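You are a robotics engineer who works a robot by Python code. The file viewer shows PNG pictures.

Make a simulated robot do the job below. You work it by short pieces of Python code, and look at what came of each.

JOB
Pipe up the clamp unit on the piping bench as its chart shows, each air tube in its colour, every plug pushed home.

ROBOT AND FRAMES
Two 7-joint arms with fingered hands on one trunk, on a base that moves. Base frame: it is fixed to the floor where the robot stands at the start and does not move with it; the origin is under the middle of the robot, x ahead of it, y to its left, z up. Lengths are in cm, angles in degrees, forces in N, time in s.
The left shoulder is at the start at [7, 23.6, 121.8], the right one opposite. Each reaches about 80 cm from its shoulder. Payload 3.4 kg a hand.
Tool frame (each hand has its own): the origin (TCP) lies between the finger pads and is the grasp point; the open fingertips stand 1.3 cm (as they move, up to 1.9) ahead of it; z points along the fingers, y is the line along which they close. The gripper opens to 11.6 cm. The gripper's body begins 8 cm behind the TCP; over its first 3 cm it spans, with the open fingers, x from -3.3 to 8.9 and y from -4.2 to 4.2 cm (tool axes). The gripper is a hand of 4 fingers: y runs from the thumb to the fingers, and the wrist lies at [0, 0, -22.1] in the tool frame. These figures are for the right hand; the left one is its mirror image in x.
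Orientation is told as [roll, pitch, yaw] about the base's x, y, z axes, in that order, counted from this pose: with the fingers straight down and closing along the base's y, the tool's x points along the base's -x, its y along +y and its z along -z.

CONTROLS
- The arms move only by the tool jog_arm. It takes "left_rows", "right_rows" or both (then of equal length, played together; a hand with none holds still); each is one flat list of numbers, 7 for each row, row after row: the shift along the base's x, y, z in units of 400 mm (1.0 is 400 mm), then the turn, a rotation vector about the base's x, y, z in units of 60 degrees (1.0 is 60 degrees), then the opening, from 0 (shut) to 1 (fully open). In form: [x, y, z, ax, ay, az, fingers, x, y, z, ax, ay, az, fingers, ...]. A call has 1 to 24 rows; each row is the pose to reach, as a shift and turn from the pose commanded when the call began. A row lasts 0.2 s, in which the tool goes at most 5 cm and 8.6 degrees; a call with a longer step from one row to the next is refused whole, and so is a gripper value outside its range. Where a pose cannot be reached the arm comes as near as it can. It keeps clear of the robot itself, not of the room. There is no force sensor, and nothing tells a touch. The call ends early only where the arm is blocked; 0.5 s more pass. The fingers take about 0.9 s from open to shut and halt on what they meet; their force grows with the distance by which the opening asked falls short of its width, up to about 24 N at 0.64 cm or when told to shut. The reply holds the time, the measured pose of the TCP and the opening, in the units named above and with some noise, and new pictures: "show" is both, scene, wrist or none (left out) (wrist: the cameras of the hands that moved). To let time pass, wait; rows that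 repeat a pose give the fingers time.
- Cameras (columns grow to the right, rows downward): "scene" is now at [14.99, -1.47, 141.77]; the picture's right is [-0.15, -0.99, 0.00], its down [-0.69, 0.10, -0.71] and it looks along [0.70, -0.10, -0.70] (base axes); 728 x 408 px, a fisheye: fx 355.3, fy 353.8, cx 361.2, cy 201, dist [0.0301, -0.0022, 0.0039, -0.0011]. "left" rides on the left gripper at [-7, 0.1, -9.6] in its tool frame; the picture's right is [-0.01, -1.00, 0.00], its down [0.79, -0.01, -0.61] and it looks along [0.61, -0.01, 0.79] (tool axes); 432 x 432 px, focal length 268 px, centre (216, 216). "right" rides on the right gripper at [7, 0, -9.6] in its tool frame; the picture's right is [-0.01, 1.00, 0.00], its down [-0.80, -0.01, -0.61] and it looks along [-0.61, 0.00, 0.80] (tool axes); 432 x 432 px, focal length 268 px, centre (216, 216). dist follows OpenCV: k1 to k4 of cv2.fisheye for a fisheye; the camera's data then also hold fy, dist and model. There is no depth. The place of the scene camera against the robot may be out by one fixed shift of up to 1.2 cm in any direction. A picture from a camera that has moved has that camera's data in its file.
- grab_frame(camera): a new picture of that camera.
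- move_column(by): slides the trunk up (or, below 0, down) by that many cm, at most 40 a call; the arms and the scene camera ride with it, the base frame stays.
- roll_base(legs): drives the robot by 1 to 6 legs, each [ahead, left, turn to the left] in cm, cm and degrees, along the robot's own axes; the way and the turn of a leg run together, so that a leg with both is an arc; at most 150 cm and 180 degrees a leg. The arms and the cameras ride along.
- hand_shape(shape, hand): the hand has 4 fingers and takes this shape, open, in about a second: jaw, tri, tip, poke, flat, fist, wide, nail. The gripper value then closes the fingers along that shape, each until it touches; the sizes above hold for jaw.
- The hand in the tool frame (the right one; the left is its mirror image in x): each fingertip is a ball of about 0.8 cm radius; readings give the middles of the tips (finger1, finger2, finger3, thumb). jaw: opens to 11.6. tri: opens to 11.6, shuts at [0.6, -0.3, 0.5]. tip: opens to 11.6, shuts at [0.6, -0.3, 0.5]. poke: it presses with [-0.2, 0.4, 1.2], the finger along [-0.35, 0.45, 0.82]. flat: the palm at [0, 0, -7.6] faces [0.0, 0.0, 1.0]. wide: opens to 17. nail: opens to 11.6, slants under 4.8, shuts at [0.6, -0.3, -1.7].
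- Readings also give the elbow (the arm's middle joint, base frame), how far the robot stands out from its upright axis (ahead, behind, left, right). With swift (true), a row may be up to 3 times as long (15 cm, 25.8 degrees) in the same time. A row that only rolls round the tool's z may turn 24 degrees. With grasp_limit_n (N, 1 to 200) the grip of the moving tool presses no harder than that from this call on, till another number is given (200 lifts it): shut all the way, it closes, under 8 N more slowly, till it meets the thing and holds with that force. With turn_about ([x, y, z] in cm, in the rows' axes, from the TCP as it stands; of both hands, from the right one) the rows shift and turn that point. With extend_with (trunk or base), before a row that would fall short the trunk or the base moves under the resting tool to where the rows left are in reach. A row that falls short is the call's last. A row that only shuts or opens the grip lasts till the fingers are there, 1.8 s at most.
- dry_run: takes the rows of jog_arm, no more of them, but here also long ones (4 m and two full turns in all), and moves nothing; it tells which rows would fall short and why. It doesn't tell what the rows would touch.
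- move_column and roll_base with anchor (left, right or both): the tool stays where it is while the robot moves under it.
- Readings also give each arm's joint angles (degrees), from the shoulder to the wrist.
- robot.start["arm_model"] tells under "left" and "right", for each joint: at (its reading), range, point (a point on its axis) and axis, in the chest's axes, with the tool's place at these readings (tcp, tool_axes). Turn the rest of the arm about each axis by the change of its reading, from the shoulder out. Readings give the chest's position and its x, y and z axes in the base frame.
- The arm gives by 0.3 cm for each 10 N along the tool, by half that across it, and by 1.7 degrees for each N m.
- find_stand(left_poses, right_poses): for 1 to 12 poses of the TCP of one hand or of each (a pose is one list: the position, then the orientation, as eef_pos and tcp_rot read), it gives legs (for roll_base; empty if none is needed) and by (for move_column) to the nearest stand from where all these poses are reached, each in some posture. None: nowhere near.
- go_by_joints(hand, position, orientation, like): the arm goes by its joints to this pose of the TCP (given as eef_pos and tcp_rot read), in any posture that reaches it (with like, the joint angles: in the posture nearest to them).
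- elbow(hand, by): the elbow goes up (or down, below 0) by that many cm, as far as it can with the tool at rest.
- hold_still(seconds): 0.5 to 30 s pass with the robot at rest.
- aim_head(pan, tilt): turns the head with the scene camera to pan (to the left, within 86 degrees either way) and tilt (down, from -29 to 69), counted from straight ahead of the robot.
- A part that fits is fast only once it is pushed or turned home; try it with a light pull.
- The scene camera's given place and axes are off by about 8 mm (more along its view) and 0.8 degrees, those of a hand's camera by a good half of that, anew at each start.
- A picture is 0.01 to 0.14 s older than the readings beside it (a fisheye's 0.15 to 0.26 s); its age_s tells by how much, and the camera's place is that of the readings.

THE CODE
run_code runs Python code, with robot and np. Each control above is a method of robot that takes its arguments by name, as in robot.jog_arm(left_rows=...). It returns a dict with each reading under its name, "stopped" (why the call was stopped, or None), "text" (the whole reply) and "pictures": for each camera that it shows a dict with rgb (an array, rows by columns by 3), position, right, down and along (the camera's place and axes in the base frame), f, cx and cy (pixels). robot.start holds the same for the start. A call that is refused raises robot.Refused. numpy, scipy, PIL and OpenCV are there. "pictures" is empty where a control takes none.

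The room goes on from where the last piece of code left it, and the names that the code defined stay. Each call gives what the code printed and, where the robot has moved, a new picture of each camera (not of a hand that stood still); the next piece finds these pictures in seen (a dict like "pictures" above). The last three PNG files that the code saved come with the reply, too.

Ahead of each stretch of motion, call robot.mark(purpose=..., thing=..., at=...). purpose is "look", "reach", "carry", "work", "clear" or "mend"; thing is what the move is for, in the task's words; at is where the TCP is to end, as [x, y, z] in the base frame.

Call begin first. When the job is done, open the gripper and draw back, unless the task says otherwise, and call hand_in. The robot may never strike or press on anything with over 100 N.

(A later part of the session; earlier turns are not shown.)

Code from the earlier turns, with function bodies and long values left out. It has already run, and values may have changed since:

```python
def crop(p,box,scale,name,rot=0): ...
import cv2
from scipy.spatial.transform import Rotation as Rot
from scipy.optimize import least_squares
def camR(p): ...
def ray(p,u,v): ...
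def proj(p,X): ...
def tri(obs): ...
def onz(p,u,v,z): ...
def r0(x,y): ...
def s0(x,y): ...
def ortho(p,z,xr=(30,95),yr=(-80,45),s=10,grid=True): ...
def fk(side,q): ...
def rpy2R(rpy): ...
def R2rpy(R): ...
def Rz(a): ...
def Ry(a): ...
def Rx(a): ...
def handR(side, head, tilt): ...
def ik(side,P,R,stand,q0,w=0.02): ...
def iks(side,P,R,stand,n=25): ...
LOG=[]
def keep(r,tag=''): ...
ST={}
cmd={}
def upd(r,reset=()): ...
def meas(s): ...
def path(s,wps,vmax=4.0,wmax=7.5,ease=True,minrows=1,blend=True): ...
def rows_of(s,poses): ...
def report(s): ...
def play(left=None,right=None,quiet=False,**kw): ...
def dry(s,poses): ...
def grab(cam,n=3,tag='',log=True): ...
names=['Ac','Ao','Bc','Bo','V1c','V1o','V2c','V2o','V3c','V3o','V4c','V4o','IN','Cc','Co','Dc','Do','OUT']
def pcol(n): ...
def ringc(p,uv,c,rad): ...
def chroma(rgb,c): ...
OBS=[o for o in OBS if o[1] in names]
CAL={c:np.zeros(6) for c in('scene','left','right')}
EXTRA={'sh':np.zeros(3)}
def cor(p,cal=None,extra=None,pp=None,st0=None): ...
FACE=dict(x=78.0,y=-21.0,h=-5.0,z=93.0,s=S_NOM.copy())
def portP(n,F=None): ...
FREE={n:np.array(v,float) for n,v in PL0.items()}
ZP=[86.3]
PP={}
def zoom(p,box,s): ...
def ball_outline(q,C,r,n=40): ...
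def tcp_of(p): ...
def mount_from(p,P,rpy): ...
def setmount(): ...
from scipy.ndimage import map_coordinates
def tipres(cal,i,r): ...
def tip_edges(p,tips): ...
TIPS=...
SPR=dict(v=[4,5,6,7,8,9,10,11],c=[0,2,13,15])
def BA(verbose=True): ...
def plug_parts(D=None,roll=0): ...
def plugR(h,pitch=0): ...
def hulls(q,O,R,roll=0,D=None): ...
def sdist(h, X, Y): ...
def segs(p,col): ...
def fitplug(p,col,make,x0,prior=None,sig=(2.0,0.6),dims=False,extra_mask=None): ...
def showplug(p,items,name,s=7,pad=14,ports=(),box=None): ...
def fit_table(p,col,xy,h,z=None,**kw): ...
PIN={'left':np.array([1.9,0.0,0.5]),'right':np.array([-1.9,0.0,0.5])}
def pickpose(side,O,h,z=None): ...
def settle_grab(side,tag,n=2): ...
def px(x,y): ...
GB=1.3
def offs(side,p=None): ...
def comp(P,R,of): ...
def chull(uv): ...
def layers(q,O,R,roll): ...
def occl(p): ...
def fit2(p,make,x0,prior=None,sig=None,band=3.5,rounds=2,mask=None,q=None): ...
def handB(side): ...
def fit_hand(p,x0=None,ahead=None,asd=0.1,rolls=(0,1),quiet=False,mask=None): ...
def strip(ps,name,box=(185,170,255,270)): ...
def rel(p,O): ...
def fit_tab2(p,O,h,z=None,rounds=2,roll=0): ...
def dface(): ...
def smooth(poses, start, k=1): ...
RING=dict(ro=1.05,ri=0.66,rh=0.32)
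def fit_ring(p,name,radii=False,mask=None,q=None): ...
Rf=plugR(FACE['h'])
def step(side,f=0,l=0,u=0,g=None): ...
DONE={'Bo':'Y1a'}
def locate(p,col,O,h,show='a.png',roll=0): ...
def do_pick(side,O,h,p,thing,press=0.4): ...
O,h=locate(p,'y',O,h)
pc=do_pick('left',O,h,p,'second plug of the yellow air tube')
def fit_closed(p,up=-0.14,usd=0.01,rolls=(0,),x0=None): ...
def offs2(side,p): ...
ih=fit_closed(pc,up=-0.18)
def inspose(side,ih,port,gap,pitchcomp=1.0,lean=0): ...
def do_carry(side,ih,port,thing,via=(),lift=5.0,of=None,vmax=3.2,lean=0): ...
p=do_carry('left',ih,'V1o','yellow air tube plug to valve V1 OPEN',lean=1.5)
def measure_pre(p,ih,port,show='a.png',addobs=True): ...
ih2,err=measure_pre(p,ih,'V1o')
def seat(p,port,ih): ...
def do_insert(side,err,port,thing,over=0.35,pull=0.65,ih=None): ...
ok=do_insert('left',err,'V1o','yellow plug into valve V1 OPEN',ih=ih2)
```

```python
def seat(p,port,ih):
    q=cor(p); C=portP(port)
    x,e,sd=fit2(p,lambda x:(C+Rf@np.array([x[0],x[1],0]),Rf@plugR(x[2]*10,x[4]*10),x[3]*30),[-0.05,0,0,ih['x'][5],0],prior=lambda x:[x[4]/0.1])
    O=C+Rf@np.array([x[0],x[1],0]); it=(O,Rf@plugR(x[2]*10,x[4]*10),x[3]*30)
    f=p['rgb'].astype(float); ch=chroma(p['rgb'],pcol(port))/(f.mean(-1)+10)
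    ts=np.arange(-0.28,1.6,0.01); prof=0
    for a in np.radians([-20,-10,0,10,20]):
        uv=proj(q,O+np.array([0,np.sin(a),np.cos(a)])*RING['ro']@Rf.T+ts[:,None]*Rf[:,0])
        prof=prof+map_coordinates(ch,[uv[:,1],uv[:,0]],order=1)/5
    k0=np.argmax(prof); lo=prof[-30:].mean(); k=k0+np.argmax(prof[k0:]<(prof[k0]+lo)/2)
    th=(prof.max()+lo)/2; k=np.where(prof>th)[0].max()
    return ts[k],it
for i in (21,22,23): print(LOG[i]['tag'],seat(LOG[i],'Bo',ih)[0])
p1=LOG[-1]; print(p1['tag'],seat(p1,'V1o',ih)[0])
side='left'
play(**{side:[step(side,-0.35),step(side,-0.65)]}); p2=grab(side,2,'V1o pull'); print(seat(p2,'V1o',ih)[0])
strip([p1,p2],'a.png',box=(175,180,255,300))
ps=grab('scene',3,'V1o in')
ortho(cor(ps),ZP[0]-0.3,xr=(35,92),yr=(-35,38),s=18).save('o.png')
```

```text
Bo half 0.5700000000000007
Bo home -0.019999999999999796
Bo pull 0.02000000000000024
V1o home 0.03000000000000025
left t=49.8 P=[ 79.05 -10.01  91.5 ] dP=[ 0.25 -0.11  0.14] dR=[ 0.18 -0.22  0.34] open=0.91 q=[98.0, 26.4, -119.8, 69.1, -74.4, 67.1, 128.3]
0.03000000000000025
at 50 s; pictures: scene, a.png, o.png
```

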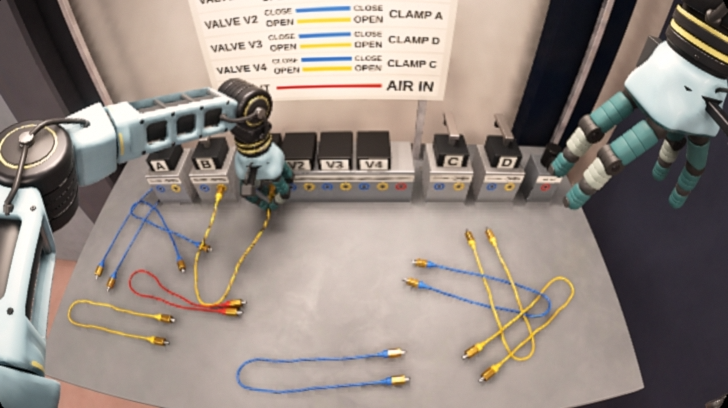

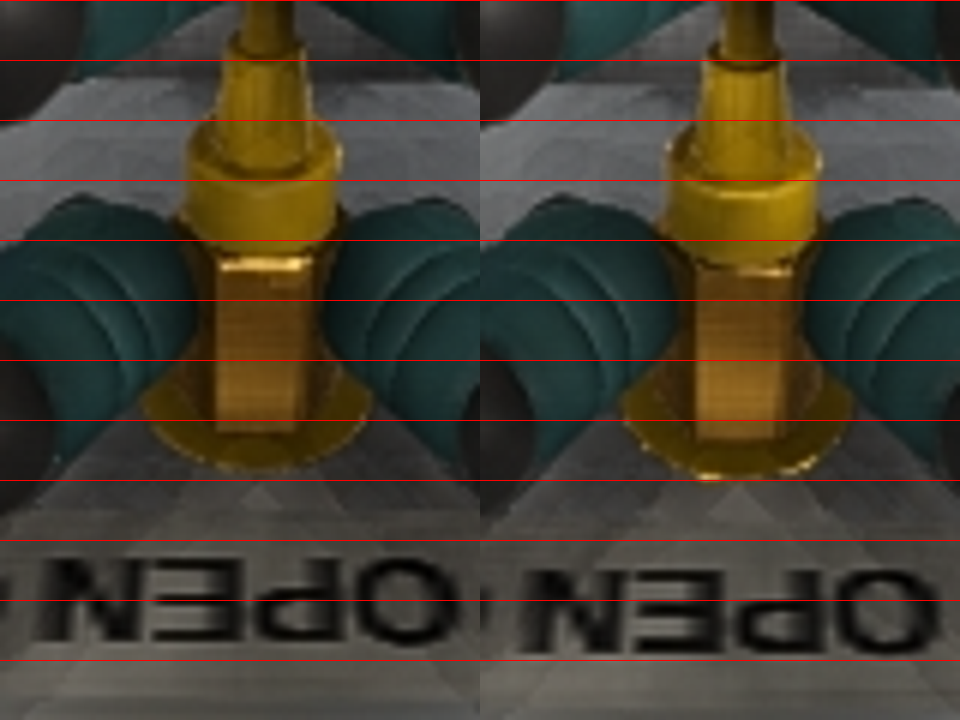

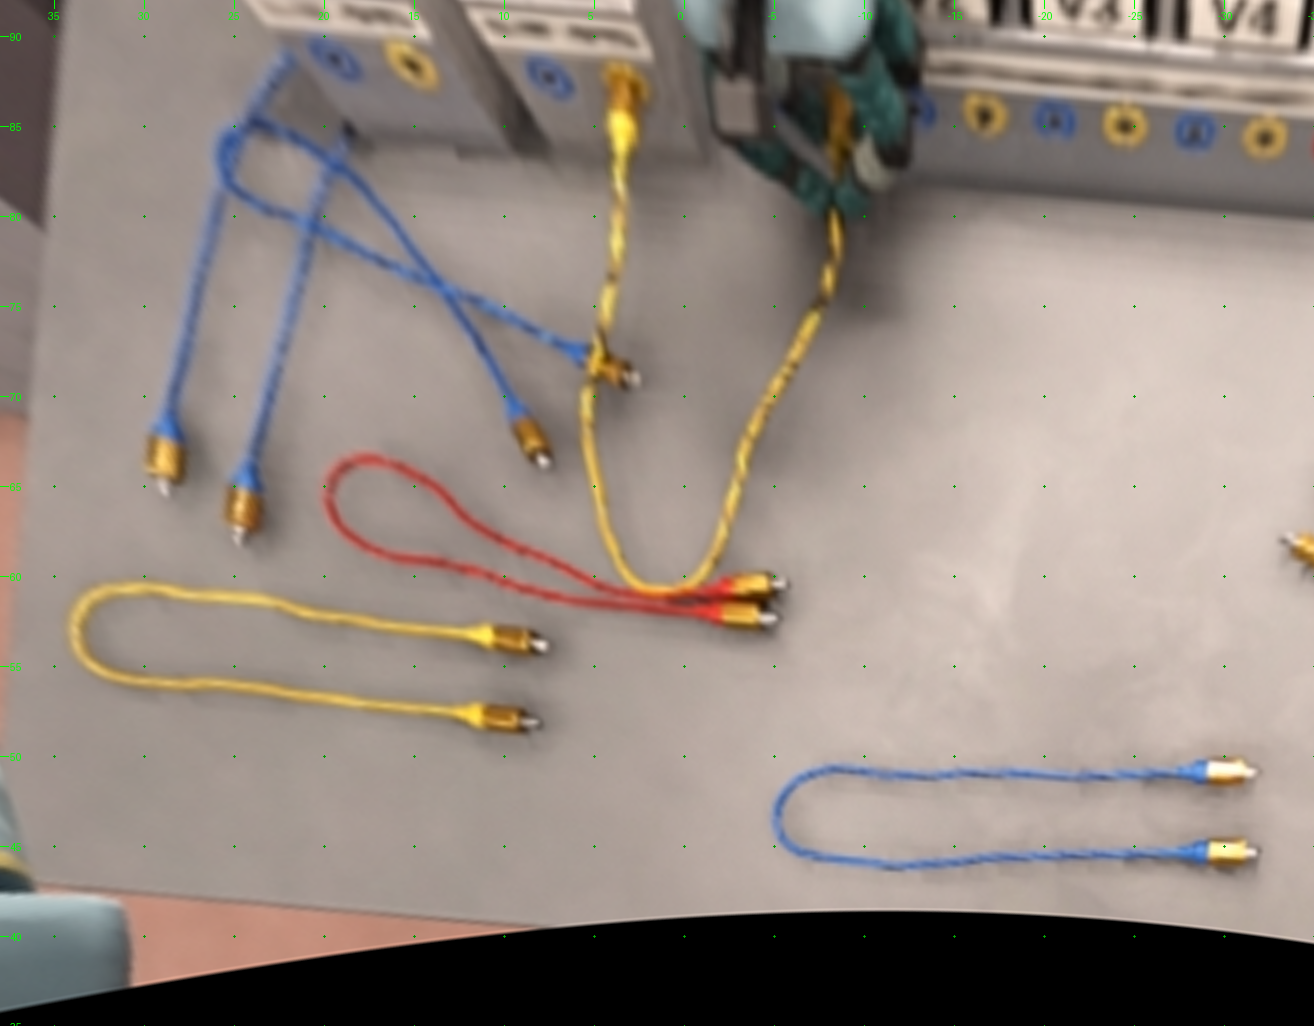

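```python
DONE['V1o']='Y1b'
def do_insert(side,err,port,thing,over=0.35,pull=0.65,ih=None):
    gap=-err[0]+1.0; l,u=-err[1],-err[2]
    robot.mark(purpose="work", thing=thing, at=[float(x) for x in step(side,gap,l,u)[0]])
    fs=[gap-1.65,gap-1.15,gap-0.7,gap-0.3,gap+0.05,gap+over]
    play(**{side:[step(side,f,l,u) for f in fs]}); p1=grab(side,2,port+' home')
    g1,it=seat(p1,port,ih); print('gap when pushed %.2f'%g1)
    if g1>0.2: print('NOT HOME'); showplug(p1,[it],'a.png',ports=[port],pad=24); return False
    play(**{side:[step(side,-0.35),step(side,-pull)]}); p2=grab(side,2,port+' pull')
    g2,it=seat(p2,port,ih); print('gap when pulled %.2f'%g2)
    strip([p1,p2],'a.png',box=(175,180,255,300))
    return g2<0.15
def do_release(side,port,nxt,thing,g_open=0.18,g_next=0.225,via=(),vmax=4):
    """let go, rise clear and flow on to the next hover pose"""
    robot.mark(purpose="clear", thing="plug in "+port, at=[float(x) for x in step(side,-1.5,0,3.2)[0]])
    rows=[step(side,0.25,0,0,g_open),step(side,0.1,0,0.7,g_open),step(side,-0.4,0,1.9,g_open),step(side,-1.5,0,3.2,g_open)]
    play(**{side:rows},quiet=True)
    p=grab(side,1,port+' released')
    if nxt is not None:
        robot.mark(purpose="reach", thing=thing, at=[float(x) for x in nxt[0]])
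        pl=smooth(path(side,list(via)+[(nxt[0],nxt[1],g_next)],vmax=vmax,wmax=8),cmd[side]['P'])
        d=dry(side,pl)
        if not d.startswith('every row'): print(d); return p
        play(**{side:pl})
    return p
Ph,Rh=pickpose('left',np.array([57.6,-4.4,86.7]),-93,z=96)
pr=do_release('left','V1o',(Ph-dface()*4,Rh),'red air tube plug')
crop(pr,(116,140,316,340),4,'b.png')
stand=(19.6,-23.15,-4.95,121.85)
for P,h in [((52,-46,110),68)]:
    for m,q,el in iks('right',P,handR('right',h,0),stand,n=40)[:12]: print(P,round(m),np.round(q),el)
stand=(23.6,-23.5,-4.95,121.85)
qf=np.array([88,50,-105,95,95,-65,-120.])
for P,h in [((64,-41,87.4),68),((76,-42.5,91.6),-5),((77.3,-27.7,91.6),-5),((77.6,-24.1,91.6),-5),((74,-66,91.6),-5),((67,-50,87.4),0),((48.3,-47,87.4),115),((44.5,-49,87.4),115),((44.5,-28,87.4),-90),((60,-15,87.4),-90)]:
    q,e,el=ik('right',P,handR('right',h,0),stand,np.r_[qf[:6],-60-h]); print(P,h,np.round(q),round(e,2),el)
```

```text
left t=54.3 P=[53.8  -0.74 96.03] dP=[0.02 0.12 0.03] dR=[-0.11 -0.09  0.  ] open=2.58 q=[113.1, 78.8, -122.8, 140.6, -95.2, 80.1, 63.1]
(52, -46, 110) 13 [-19. 131.  36. 131. -53.  73.  73.] [ 31.51 -67.39 139.3 ]
(52, -46, 110) 13 [114.  64. -93. 131. -70.  97.  85.] [ 36.07 -71.59 127.66]
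(52, -46, 110) 13 [-45. 119.  65. 131. -65.  88.  82.] [ 34.47 -70.93 131.84]
(52, -46, 110) 13 [-46. 118.  65. 131. 115. -89. -98.] [ 34.52 -70.96 131.72]
(52, -46, 110) 13 [ 148.   57. -129.  131.  -61.   82.   78.] [ 33.23 -69.83 135.02]
(52, -46, 110) 12 [ 97.  63. -75. 131. -74. 103.  87.] [ 37.32 -71.54 124.33]
(52, -46, 110) 11 [  95.   63.  -74.  131.  106. -104.  -92.] [ 37.43 -71.51 124.05]
(52, -46, 110) 6 [ 84.  61. -62. 131. -77. 109.  89.] [ 38.33 -71.12 121.61]
(52, -46, 110) 4 [ 80.  60. -58. 131. -78. 111.  90.] [ 38.68 -70.88 120.64]
(52, -46, 110) 0 [ 73.  57. -50. 131. -80. 115.  90.] [ 39.33 -70.32 118.85]
(52, -46, 110) 0 [ -8. 147.  22. 131. -39.  61.  60.] [ 29.15 -61.63 144.88]
(52, -46, 110) 0 [ -8. 147.  22. 131. -39.  61.  60.] [ 29.15 -61.63 144.88]
(64, -41, 87.4) 68 [  88.   42. -110.  110.   81.  -71.  -93.] 0.0 [ 49.4  -65.6  120.05]
(76, -42.5, 91.6) -5 [  91.   29. -106.   79.   94.  -75.  -41.] 0.0 [ 52.86 -60.74 121.53]
(77.3, -27.7, 91.6) -5 [  88.    3. -104.   59.   96.  -77.  -35.] 0.0 [ 56.16 -48.63 120.36]
(77.6, -24.1, 91.6) -5 [  87.   -5. -104.   49.   97.  -78.  -36.] 0.0 [ 55.99 -44.72 119.82]
(74, -66, 91.6) -5 [  91.   55. -107.   74.   95.  -75.  -72.] 0.0 [ 44.76 -69.91 121.37]
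(67, -50, 87.4) 0 [  89.   52. -110.  103.   84.  -69.  -42.] 0.0 [ 45.86 -69.03 120.49]
(48.3, -47, 87.4) 115 [  79.   72. -112.  144.   62.  -75. -134.] 0.26 [ 37.07 -73.59 118.83]
(44.5, -49, 87.4) 115 [  55.   79.  -91.  144.   59.  -76. -141.] 2.89 [ 32.92 -74.35 117.26]
(44.5, -28, 87.4) -90 [  74.   21. -108.  134.   63.  -84.  112.] 0.0 [ 53.33 -56.85 113.85]
(60, -15, 87.4) -90 [  84.   -7. -107.   84.   86.  -74.   87.] 0.0 [ 55.74 -43.88 118.31]
at 54 s; pictures: scene, left, b.png
```

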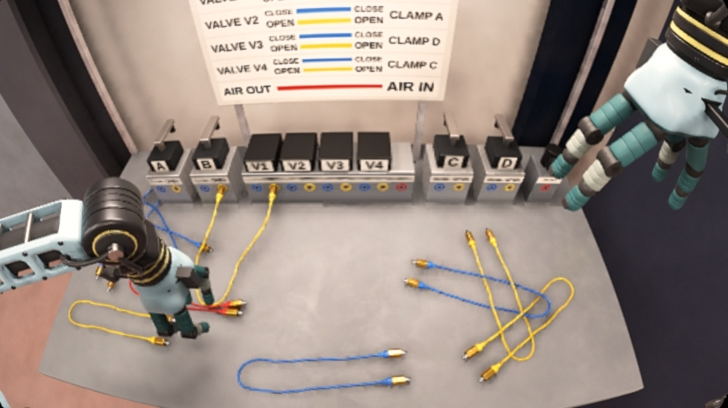

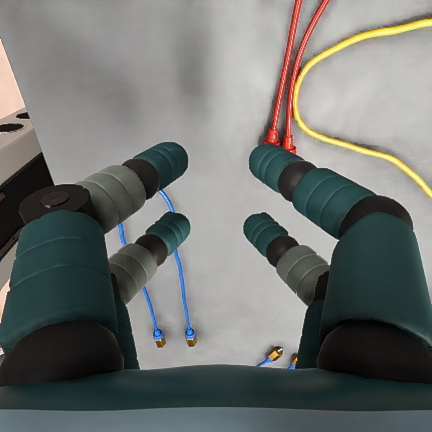

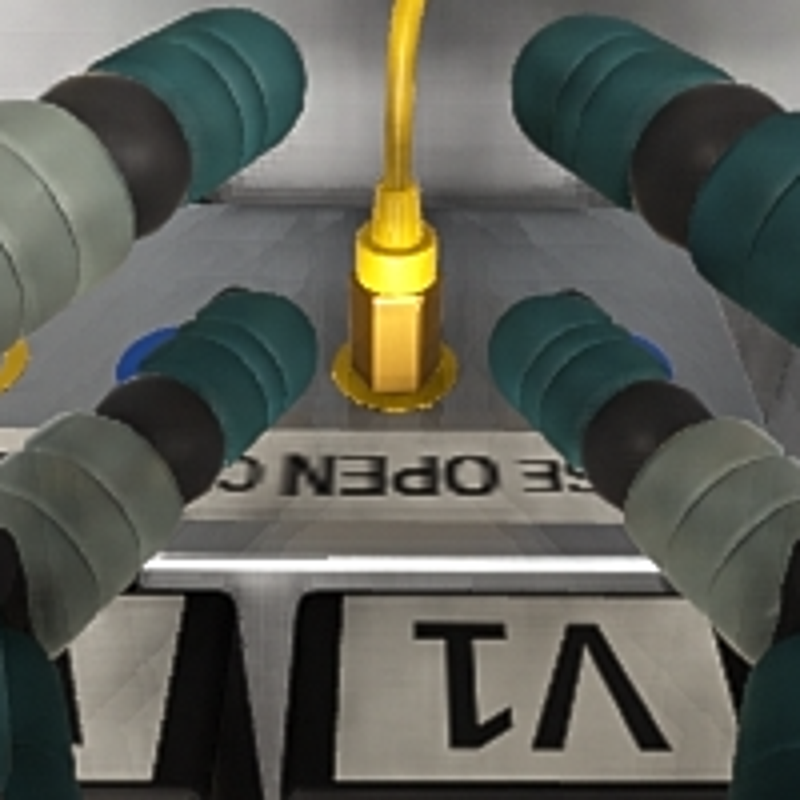

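```python
robot.mark(purpose="reach", thing="blue air tube plug (right pile)", at=[56,-43,107])
r=robot.hand_shape(shape='tip',hand='right')
Rt=handR('right',68,0)
q,e,el=ik('right',(56,-43,107),Rt,(19.6,-23.15,-4.95,121.85),np.array([100,48,-105,120,100,-85,-92.])); print(q,e,el)
try:
    r=robot.go_by_joints(hand='right',position=[56,-43,107],orientation=[float(x) for x in R2rpy(Rt)],like=[float(x) for x in q])
    print(r['text']); upd(r,('right',))
except robot.Refused as ex: print('refused',ex)
```

```text
[109.96  53.96 -97.25 123.69 104.79 -91.04 -93.84] 0.00014989703418846658 [ 40.29 -69.08 127.86]
time_s: 59.7
left_eef_pos: [53.8, -0.79, 96.08]
left_tcp_rot: [0.0, 0.1, 87.0]
left_opening: 2.58
left_shape: tip
left_fingertips: [[-1.9, 2.01, 0.55], [1.89, 2.1, 0.5], [1.91, -2.06, 0.53], [-1.92, -2.1, 0.38]]
left_joint angles: [116.5, 78.6, -126.0, 140.8, -94.6, 79.6, 63.1]
left_elbow: [38.61, 25.38, 123.79]
right_eef_pos: [56.06, -43.01, 107.12]
right_tcp_rot: [0.0, -0.1, 68.1]
right_opening: 11.6
right_shape: tip
right_fingertips: [[1.92, 6.61, 0.53], [-1.95, 6.6, 0.43], [-1.93, -6.58, 0.49], [1.88, -6.6, 0.57]]
right_joint angles: [109.5, 54.3, -96.4, 124.3, 104.7, -91.4, -93.6]
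right_elbow: [39.88, -69.53, 127.89]
trunk travel left (down, up): [-72.5, 21.5]
robot x, y, heading: [19.99, -22.81, -4.9]
stands out: [45.8, 26.3, 56.7, 50.5]
chest position: [20.05, -23.08, 121.98]
chest axes: [[0.9962, -0.0872, -0.0021], [0.0872, 0.9962, -0.0003], [0.0021, 0.0001, 1.0]]
head pan, tilt: [0.0, 49.9]
at 60 s; pictures: scene, right
```

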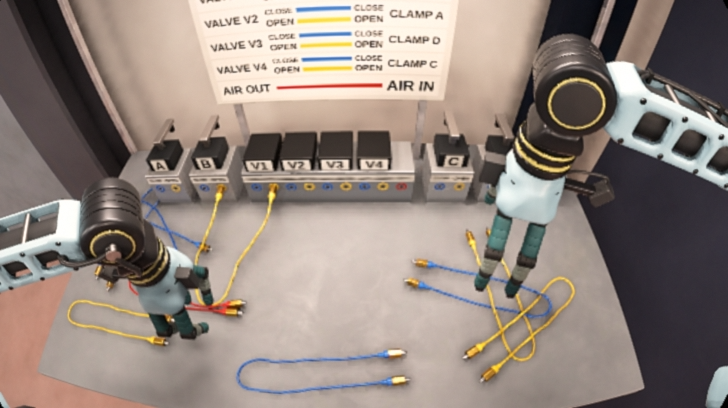

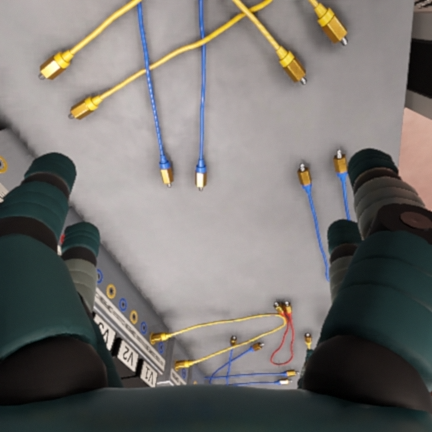

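```python
pa=grab('right',3,'right high')
Oa,ha,e=fit_table(pa,'b',np.r_[FREE['B4a'],0]+plugR(68)[:,0],68); print(Oa,ha,e)
Ob,hb,e=fit_table(pa,'b',np.r_[FREE['B4b'],0]+plugR(62)[:,0],62); print(Ob,hb,e)
crop(pa,(20,0,360,200),4,'b.png')
Ph,Rh=pickpose('right',Oa,ha,z=91.5)
robot.mark(purpose="reach", thing="blue air tube plug (right pile)", at=[float(x) for x in Ph])
def roll(ahead=0,left=0,turn=0):
    r=robot.roll_base(legs=[[ahead,left,turn]]); upd(r,('left','right')); print('base',r['robot x, y, heading'],r['stopped']); return r
roll(4)
pl=path('right',[(Ph+[0,0,4],Rh,0.225),(Ph,Rh,0.225)],vmax=3.2)
play(right=pl); print(ST['right_fingertips'])
p=grab('right',4,'B4a near'); pl_=grab('left',2,'R hover'); ps=grab('scene',3,'stand3')
O,h=locate(p,'b',Oa,ha)
```

```text
[ 65.21 -36.08  86.68] 71.79127427854735 0.21494477261932401
[ 61.55 -33.96  86.68] 65.11560210263293 0.2478219235776846
base [23.94, -23.61, -5.2] None
right t=63.5 P=[ 64.05 -39.17  91.27] dP=[-0.16 -0.05 -0.23] dR=[-0.09  0.03 -0.09] open=2.7 q=[92.7, 40.0, -107.7, 112.1, 85.8, -74.6, -94.4]
[[1.86, 2.2, 0.48], [-1.84, 2.21, 0.38], [-1.84, -2.17, 0.41], [1.96, -2.07, 0.52]]
plug [ 65.32 -36.22  86.68] 71.9 err 0.51 rel [ 1.47 -0.3  -4.17]
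at 64 s; pictures: scene, right, left, b.png, a.png
```

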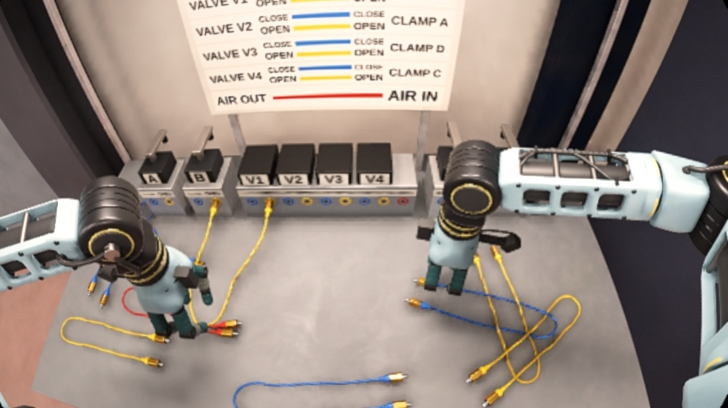

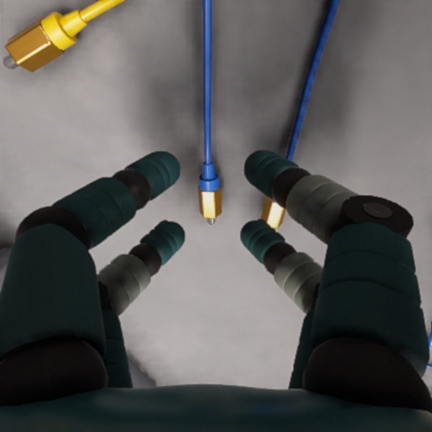

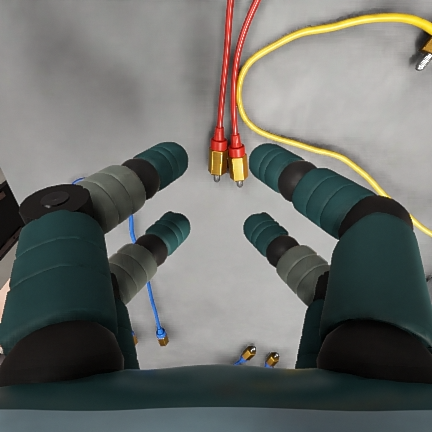

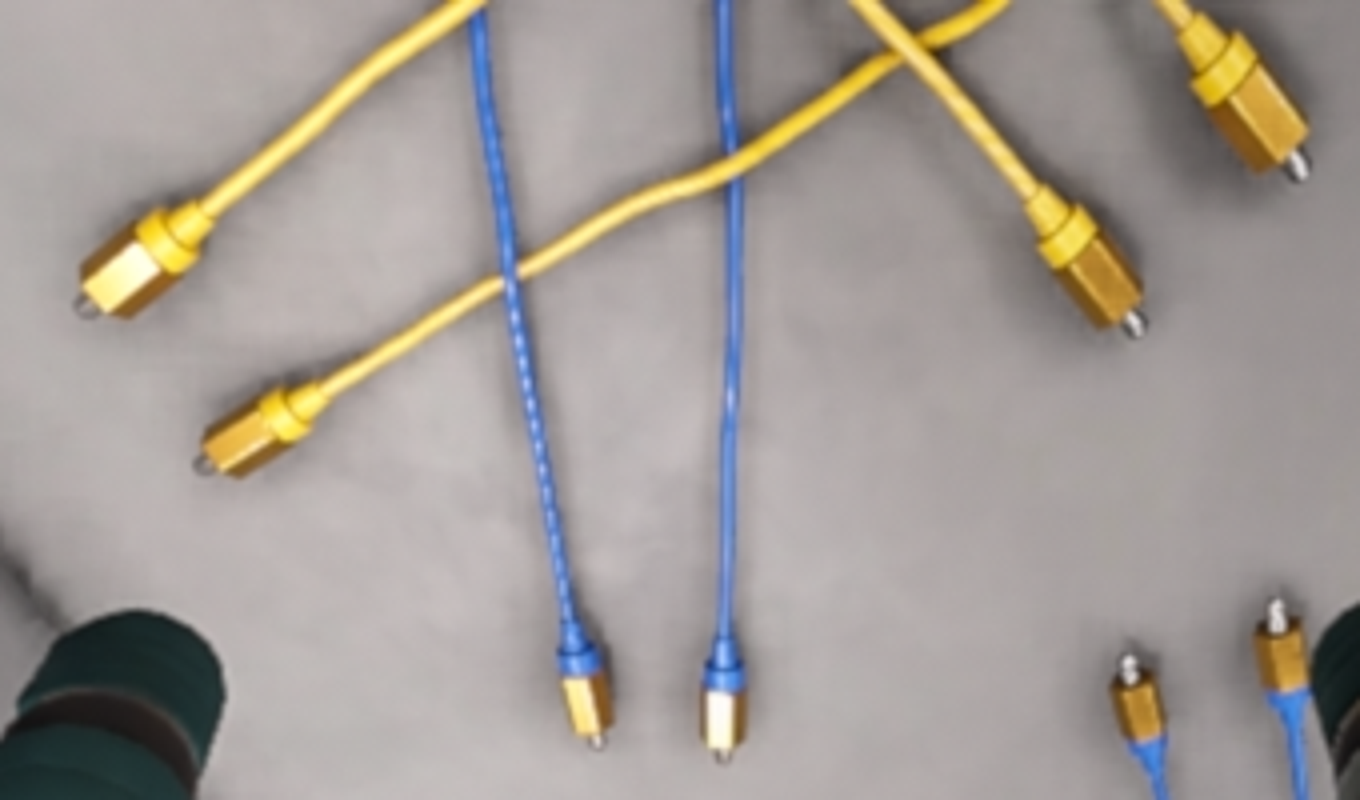

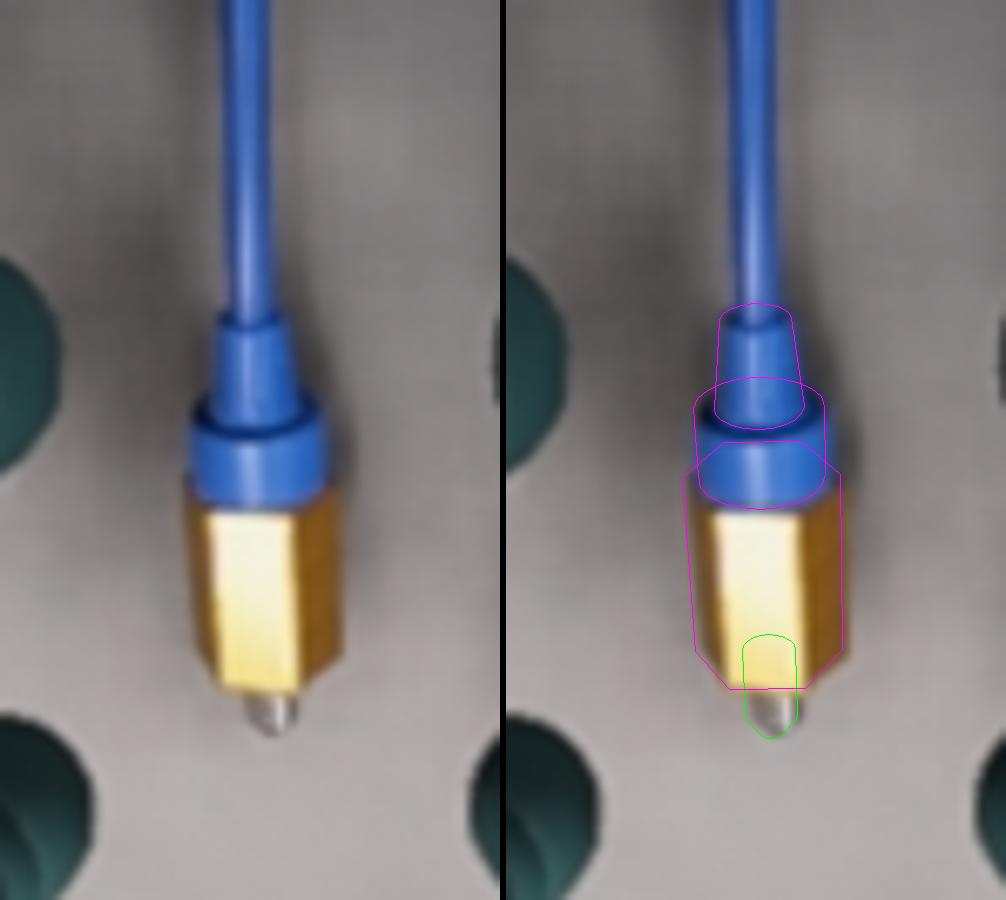

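```python
crop(LOG[6],(120,55,290,220),7,'a.png')
crop(LOG[4],(100,165,225,250),9,'b.png')
print([(x['id'],x['cam'],x['tag']) for x in LOG[24:]])
crop(ps,(455,235,595,408),6,'c.png')
```

```text
[(24, 'scene', 'after Bo'), (25, 'left', 'Bo released'), (26, 'left', 'Y1b near'), (27, 'scene', 'stand2'), (28, 'left', 'second plug of the yellow air tube closed'), (29, 'left', 'V1o pre'), (30, 'left', 'V1o home'), (31, 'left', 'V1o pull'), (32, 'scene', 'V1o in'), (33, 'left', 'V1o released'), (34, 'right', 'right high'), (35, 'right', 'B4a near'), (36, 'left', 'R hover'), (37, 'scene', 'stand3')]
at 64 s; pictures: a.png, b.png, c.png
```

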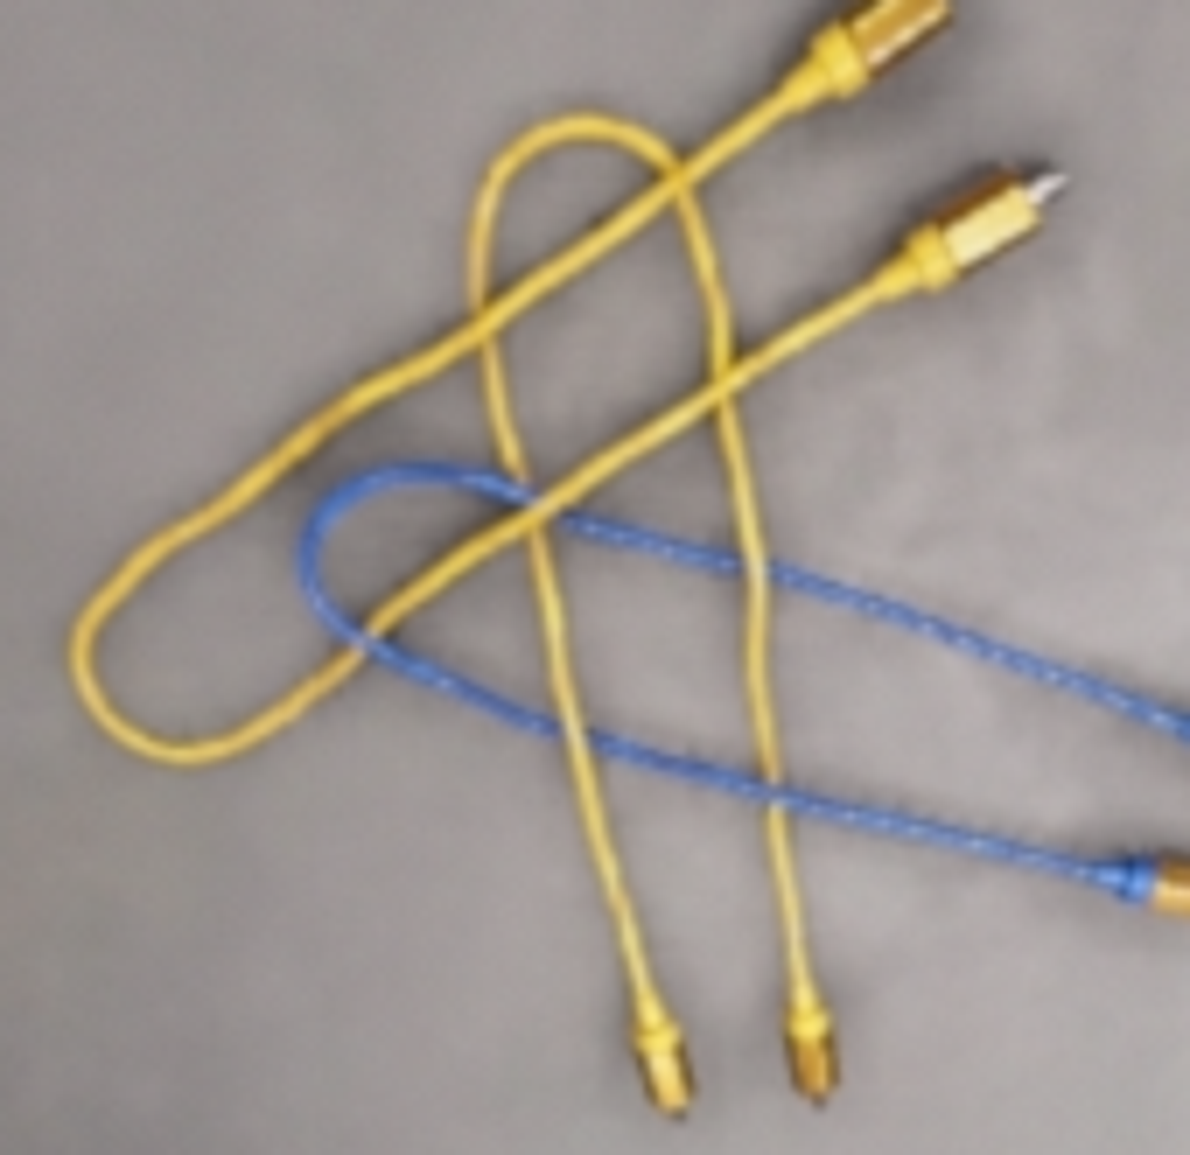

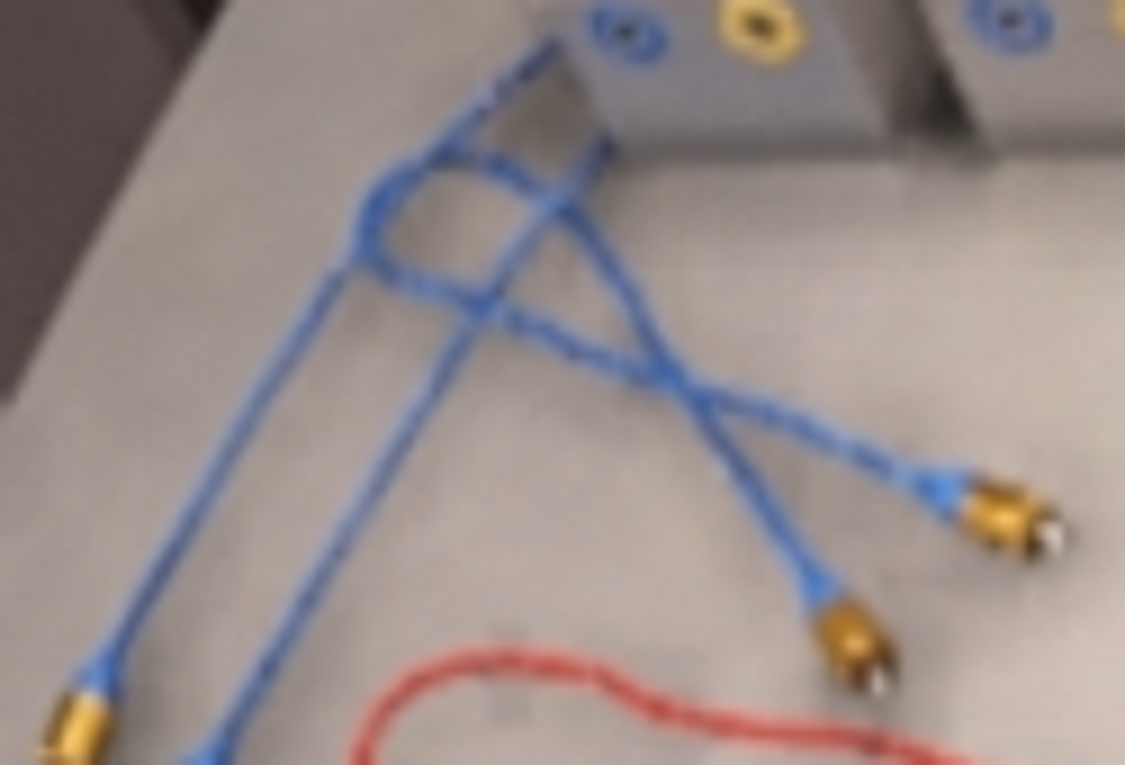

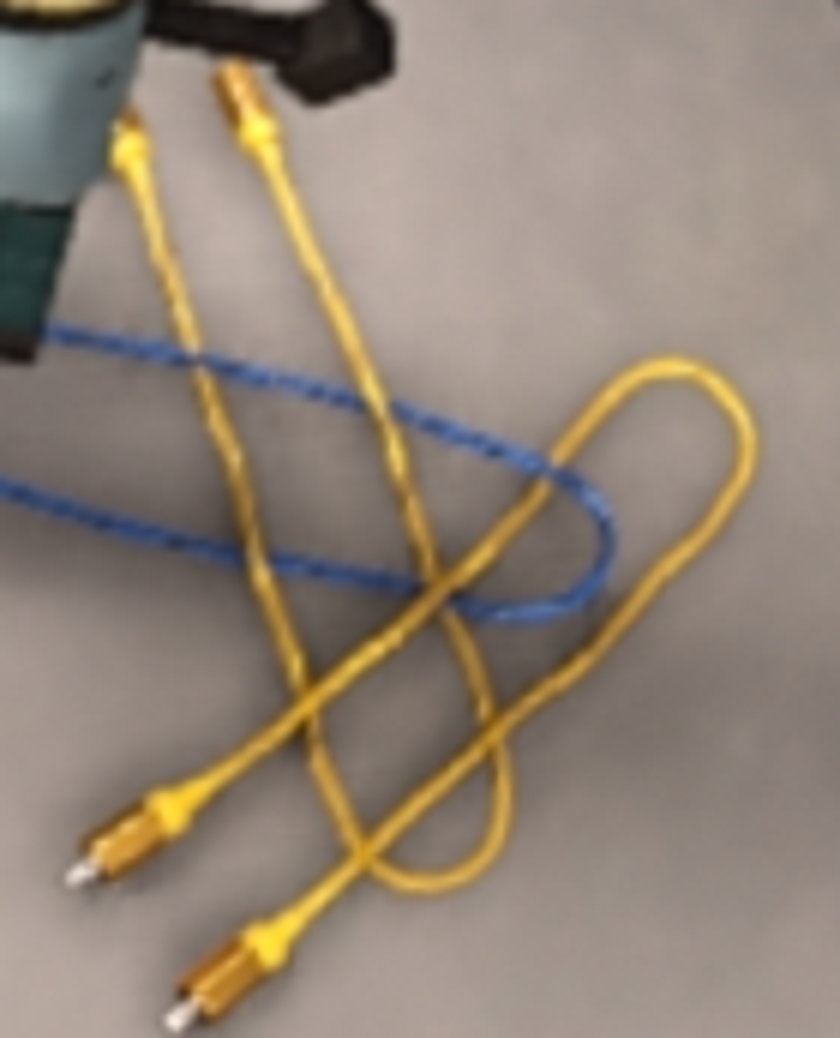

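```python
qa=cor(pa)
Y4={}
for n,uv,h0 in (('a',(20+215/4,455/4),0),('b',(20+100/4,300/4),0)):
    X=onz(qa,*uv,ZP[0]); O_,h_,e=fit_table(pa,'y',X,h0,sig=(3,1.5,0.8)); Y4[n]=(O_,h_); print(n,O_,h_,e)
B4a=(O,h)
def hover(side,O,h,thing,z=91.5,via=(),g=0.225):
    Ph,Rh=pickpose(side,O,h,z=z)
    robot.mark(purpose="reach", thing=thing, at=[float(x) for x in Ph])
    pl=smooth(path(side,list(via)+[(Ph,Rh,g)],vmax=4,wmax=8),cmd[side]['P'])
    d=dry(side,pl)
    if not d.startswith('every row'): print(d); return None
    play(**{side:pl}); return grab(side,4,thing+' near')
p=hover('right',*Y4['a'],'yellow air tube plug (right pile)')
O,h=locate(p,'y',*Y4['a'])
```

```text
a [ 70.39 -47.29  86.68] 5.408171827999624 0.14205473503358948
b [ 70.39 -51.58  86.68] 7.487783855789706 0.17978801502342406
right t=66.0 P=[ 67.   -47.54  91.49] dP=[-0.2   0.06 -0.01] dR=[0.29 0.13 0.29] open=2.64 q=[92.0, 50.8, -107.3, 106.7, 86.9, -74.4, -44.6]
plug [ 70.69 -47.28  86.68] 4.4 err 0.51 rel [ 1.73 -0.18 -4.36]
at 66 s; pictures: scene, right, a.png
```

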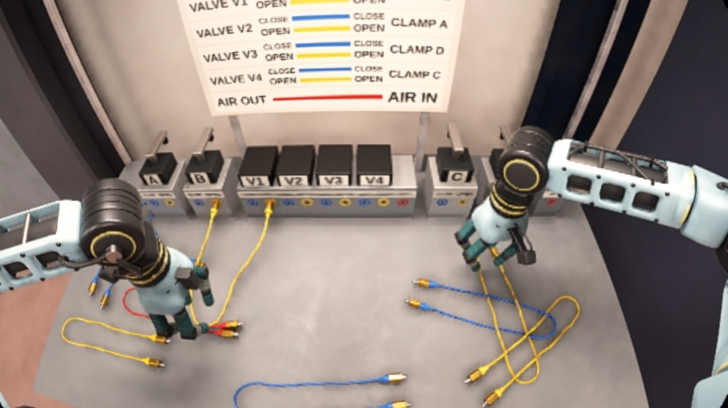

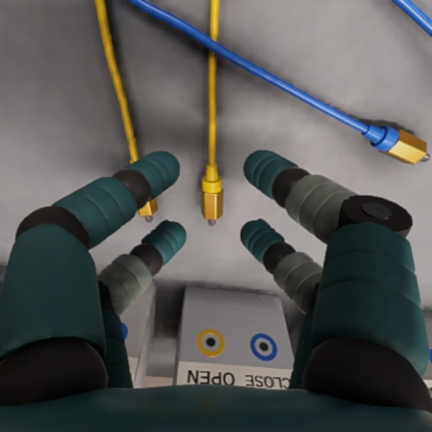

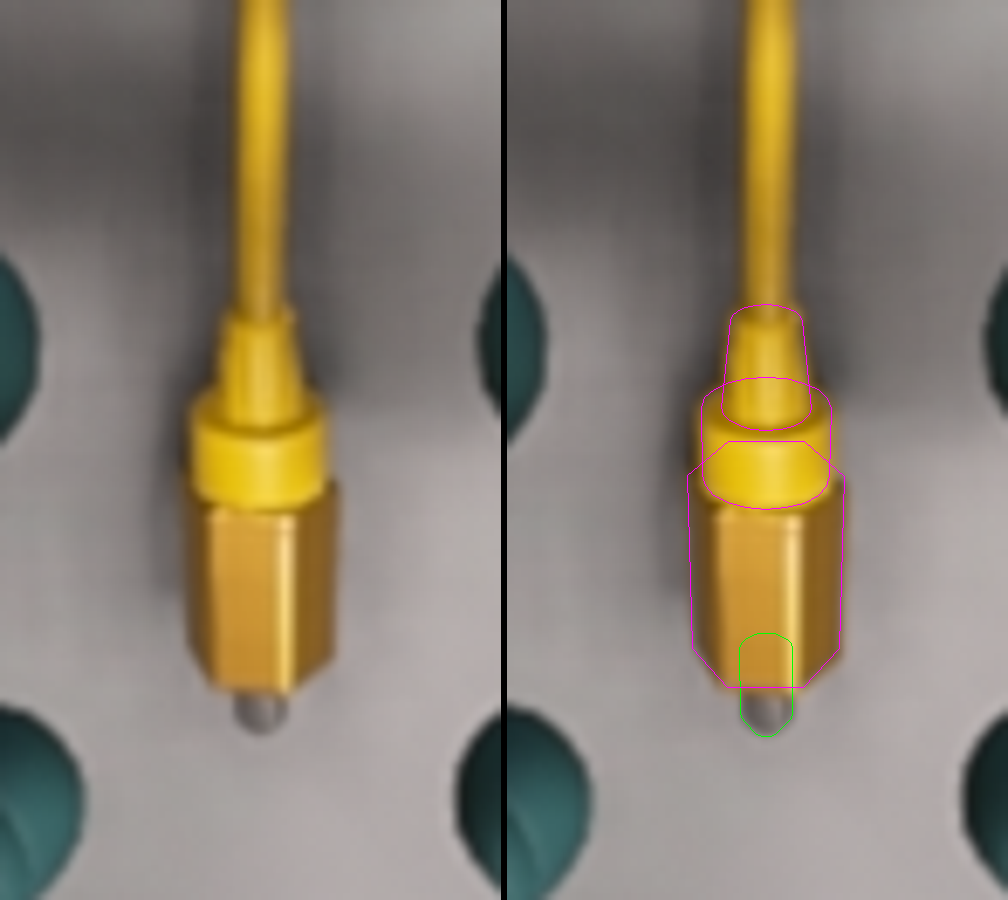

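```python
for n in ('Co','Cc'):
    uv,x,e=fit_ring(p,n); print(n,uv,x[:2],e); OBS.append((p['id'],n,*uv,0.25))
for pic,n,col,(O_,h_) in [(LOG[34],'B4a','b',B4a),(LOG[35],'B4a','b',B4a),(LOG[34],'Y4a','y',(O,h)),(p,'Y4a','y',(O,h))]:
    O1,h1,e=fit_table(pic,col,O_,h_,sig=(2,0.8))
    if pic['id']!=34: O1,h1,e=fit_tab2(pic,O1,h1)
    c=O1-plugR(h1)[:,0]*0.95; print(n,c); FREE.setdefault(n,c[:2]); OBS.append((pic['id'],n,*proj(cor(pic),c),0.5))
TIPS[p['id']]=tip_edges(p,p['tips']); print(tipres(CAL,p['id'],0.8))
TIPS[26]=tip_edges(LOG[26],LOG[26]['tips']); print(tipres(CAL,26,0.8))
src=None
PPS=np.array([.07]*3+[.1]*3)
import types
def BA(verbose=True):
    pics=sorted({o[0] for o in OBS}); fn=sorted({o[1] for o in OBS if o[1] not in names})
    x0=np.r_[CAL['scene'],CAL['left'],CAL['right'],EXTRA['sh'],EXTRA.get('st0',np.zeros(3)),FACE['x'],FACE['h'],FACE['z'],FACE['s'],ZP[0],np.ravel([FREE[n] for n in fn]),np.ravel([PP.get(i,np.zeros(6)) for i in pics])]
    byp={i:[o for o in OBS if o[0]==i] for i in pics}
    def unpack(x):
        cal=dict(scene=x[0:6],left=x[6:12],right=x[12:18]); sh=x[18:21]; st=x[21:24]
        F=dict(x=x[24],y=FACE['y'],h=x[25],z=x[26],s=x[27:45]); zp=x[45]
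        fr=dict(zip(fn,x[46:46+2*len(fn)].reshape(-1,2))); pp=dict(zip(pics,x[46+2*len(fn):].reshape(-1,6)))
        return cal,sh,st,F,zp,fr,pp
    def res(x,detail=False):
        cal,sh,st,F,zp,fr,pp=unpack(x); out=[]; det=[]
        PT={n:portP(n,F) for n in names}; PT.update({n:np.r_[v,zp] for n,v in fr.items()})
        for i in pics:
            p=LOG[i]; q=cor(p,cal[p['cam']],sh,pp[i],st if i<4 else None)
            o=byp[i]; e=proj(q,np.array([PT[a[1]] for a in o]))-np.array([a[2:4] for a in o])
            out.append((e/np.array([a[4] for a in o])[:,None]).ravel()); det.append((i,o,e))
            out.append(pp[i]/PPS)
        if detail: return det
        out+=[cal['scene']/np.array([.5,.5,.8,.6,.6,.6]),cal['left']/np.array([.3,.3,.45,.35,.35,.35]),cal['right']/np.array([.3,.3,.45,.35,.35,.35]),sh/0.6,st/np.array([.1,.1,.1]),[(zp-86.68)/0.06]]
        d=np.diff(F['s'])
        out+=[(d[SPR['v']]-3.6)/0.01,(d[SPR['c']]-4.0)/0.01]
        for fn_ in EXTRA.get('priors',[]): out.append(np.atleast_1d(fn_(cal,F,zp)))
        return np.concatenate(out)
    s=least_squares(res,x0,loss='soft_l1',f_scale=1.5,x_scale=1.0,max_nfev=20)
    cal,sh,st,F,zp,fr,pp=unpack(s.x)
    CAL.update(cal); EXTRA['sh']=sh; EXTRA['st0']=st; FACE.update(F); ZP[0]=zp; FREE.update(fr); PP.update(pp)
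    globals()['Rf']=plugR(FACE['h'])
    sd=np.sqrt(np.diag(np.linalg.pinv(s.jac.T@s.jac)))
    if verbose:
        for k,c in enumerate(('scene','left','right')): print(c,CAL[c],'+-',sd[6*k:6*k+6])
        print('sh',sh,'st0',st); print('face x,h,z',s.x[24:27],'+-',sd[24:27],'zp',round(zp,2),'+-',round(sd[45],2)); print('s',FACE['s'],'+-',sd[35].round(2))
        for i,o,e in res(s.x,True)[-8:]:
            print(i,LOG[i]['cam'],len(o),'rms',np.sqrt((e**2).mean()).round(2),'pp',pp[i],[(a[1],b.round(1)) for a,b in zip(o,e) if np.abs(b).max()>3*a[4]])
BA()
for i in TIPS: print(i,LOG[i]['cam'],tipres(CAL,i,0.8))
O,h=locate(p,'y',O,h,show=None)
```

```text
Co [210.27 341.7 ] [0.1  0.21] 0.2364834076465421
Cc [263.27 346.18] [0.09 0.22] 0.24978254288110155
B4a [ 64.9  -36.97  86.68]
B4a [ 65.03 -37.13  86.68]
Y4a [ 69.44 -47.38  86.68]
Y4a [ 69.74 -47.35  86.68]
[-0.14 -0.14 -0.12 -0.13 -0.11 -0.12 -0.1  -0.1  -0.08 -0.05 -0.05 -0.03 -0.02 -0.    0.    0.02  0.02  0.03 -0.07 -0.07 -0.04  0.    0.01  0.    0.03  0.05
  0.06 -0.05 -0.05 -0.07 -0.07 -0.09 -0.1  -0.11 -0.12 -0.1 ]
[-0.07 -0.07 -0.09 -0.06 -0.05 -0.05 -0.02 -0.04 -0.01 -0.08 -0.08 -0.05  0.01  0.04  0.06  0.09  0.12  0.15 -0.06 -0.06 -0.04  0.01  0.02  0.02  0.06  0.07
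  0.07  0.09  0.09  0.12  0.09  0.09  0.09  0.05  0.05  0.03]
scene [-0.06 -0.71 -1.15  0.02 -0.51  0.03] +- [0.4  0.3  0.39 0.22 0.14 0.11]
left [-0.12  0.15 -0.06 -0.3   0.12  0.13] +- [0.04 0.04 0.05 0.14 0.14 0.13]
right [ 0.21 -0.09 -0.14  0.17 -0.11  0.18] +- [0.04 0.04 0.06 0.12 0.11 0.11]
sh [ 0.1   0.2  -0.38] st0 [ 0.03  0.   -0.  ]
face x,h,z [81.23 -4.85 90.95] +- [0.06 0.13 0.07] zp 86.64 +- 0.05
s [-37.04 -33.04 -26.08 -22.08 -14.49 -10.89  -7.3   -3.7   -0.1    3.5    7.09  10.69  14.29  21.88  25.89  32.92  36.92  45.46] +- 0.05
5 left 9 rms 0.32 pp [ 0.03  0.02  0.02  0.   -0.03  0.  ] []
6 right 11 rms 0.31 pp [-0.03 -0.03  0.01 -0.04 -0.02  0.05] []
7 left 8 rms 0.15 pp [-0.03  0.01  0.06 -0.03  0.02 -0.01] []
19 left 1 rms 0.01 pp [ 0.01 -0.01  0.01 -0.01 -0.01 -0.01] []
29 left 1 rms 0.03 pp [ 0.01  0.04  0.01  0.01 -0.01  0.02] []
34 right 2 rms 0.18 pp [ 0.03 -0.02  0.02 -0.02 -0.05 -0.01] []
35 right 1 rms 0.21 pp [-0.03  0.1   0.04  0.05  0.01  0.02] []
38 right 3 rms 0.11 pp [-0.04 -0.08 -0.1  -0.03  0.07 -0.06] []
5 left [ 0.01 -0.02 -0.02 -0.01 -0.03 -0.03 -0.04 -0.06 -0.06 -0.09 -0.09 -0.07 -0.08 -0.04 -0.02 -0.01  0.02  0.02  0.02  0.02  0.    0.04  0.03  0.03  0.04  0.04
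  0.05  0.04  0.02  0.02  0.01 -0.01 -0.01 -0.03 -0.03 -0.06]
7 left [ 0.05  0.04  0.07  0.09  0.08  0.08  0.08  0.06  0.07  0.07  0.12  0.13  0.14  0.17  0.17  0.19  0.19  0.16 -0.01 -0.    0.01  0.02  0.03  0.03  0.05  0.03
  0.03  0.04  0.03  0.03  0.03  0.02  0.02 -0.01 -0.02 -0.02]
6 right [ 0.05  0.03  0.   -0.   -0.02 -0.05  0.15  0.18  0.18  0.16  0.13  0.05  0.09]
1 right [ 0.05  0.03  0.    0.   -0.02 -0.05 -0.01  0.15  0.18  0.18  0.17  0.13  0.    0.01 -0.01  0.04  0.05  0.07  0.09  0.09  0.12 -0.03 -0.   -0.    0.01 -0.01
 -0.01 -0.01 -0.01 -0.01]
38 right [-0.13 -0.13 -0.1  -0.1  -0.08 -0.08 -0.05 -0.05 -0.03 -0.04 -0.04 -0.01  0.    0.03  0.03  0.05  0.06  0.07 -0.08 -0.08 -0.05  0.01  0.02  0.02  0.05  0.08
  0.09 -0.06 -0.05 -0.06 -0.06 -0.07 -0.07 -0.08 -0.08 -0.06]
26 left [-0.06 -0.06 -0.07 -0.05 -0.04 -0.04 -0.02 -0.04 -0.02 -0.06 -0.06 -0.03  0.02  0.05  0.07  0.1   0.12  0.15 -0.07 -0.08 -0.05 -0.01  0.01  0.    0.04  0.05
  0.06  0.07  0.07  0.1   0.08  0.08  0.07  0.04  0.04  0.02]
plug [ 70.67 -47.3   86.64] 4.4 err 0.51 rel [ 1.71 -0.19 -4.4 ]
at 66 s; pictures: none, as the robot has not moved
```

```python
GB=1.35
pc=do_pick('right',O,h,p,'yellow air tube plug (right pile)')
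ih=fit_closed(pc,up=-0.18); showplug(pc,[ih['it']],'a.png',pad=24)
```

```text
right t=68.3 P=[ 67.37 -47.77  87.12] dP=[-0.19 -0.13  0.19] dR=[ 0.21 -0.2   0.01] open=1.53 q=[87.1, 48.4, -108.7, 102.6, 82.8, -70.1, -43.3]
tips [[1.85, 0.48, 0.03], [-1.95, 1.23, 0.29], [-1.87, -1.33, 0.29], [1.93, -0.9, 0.21]]
closed: ahead 1.21 left -0.06 up -0.18 yaw 0.5 pitch 0.7 roll 7  err 0.616
at 69 s; pictures: scene, right, a.png
```

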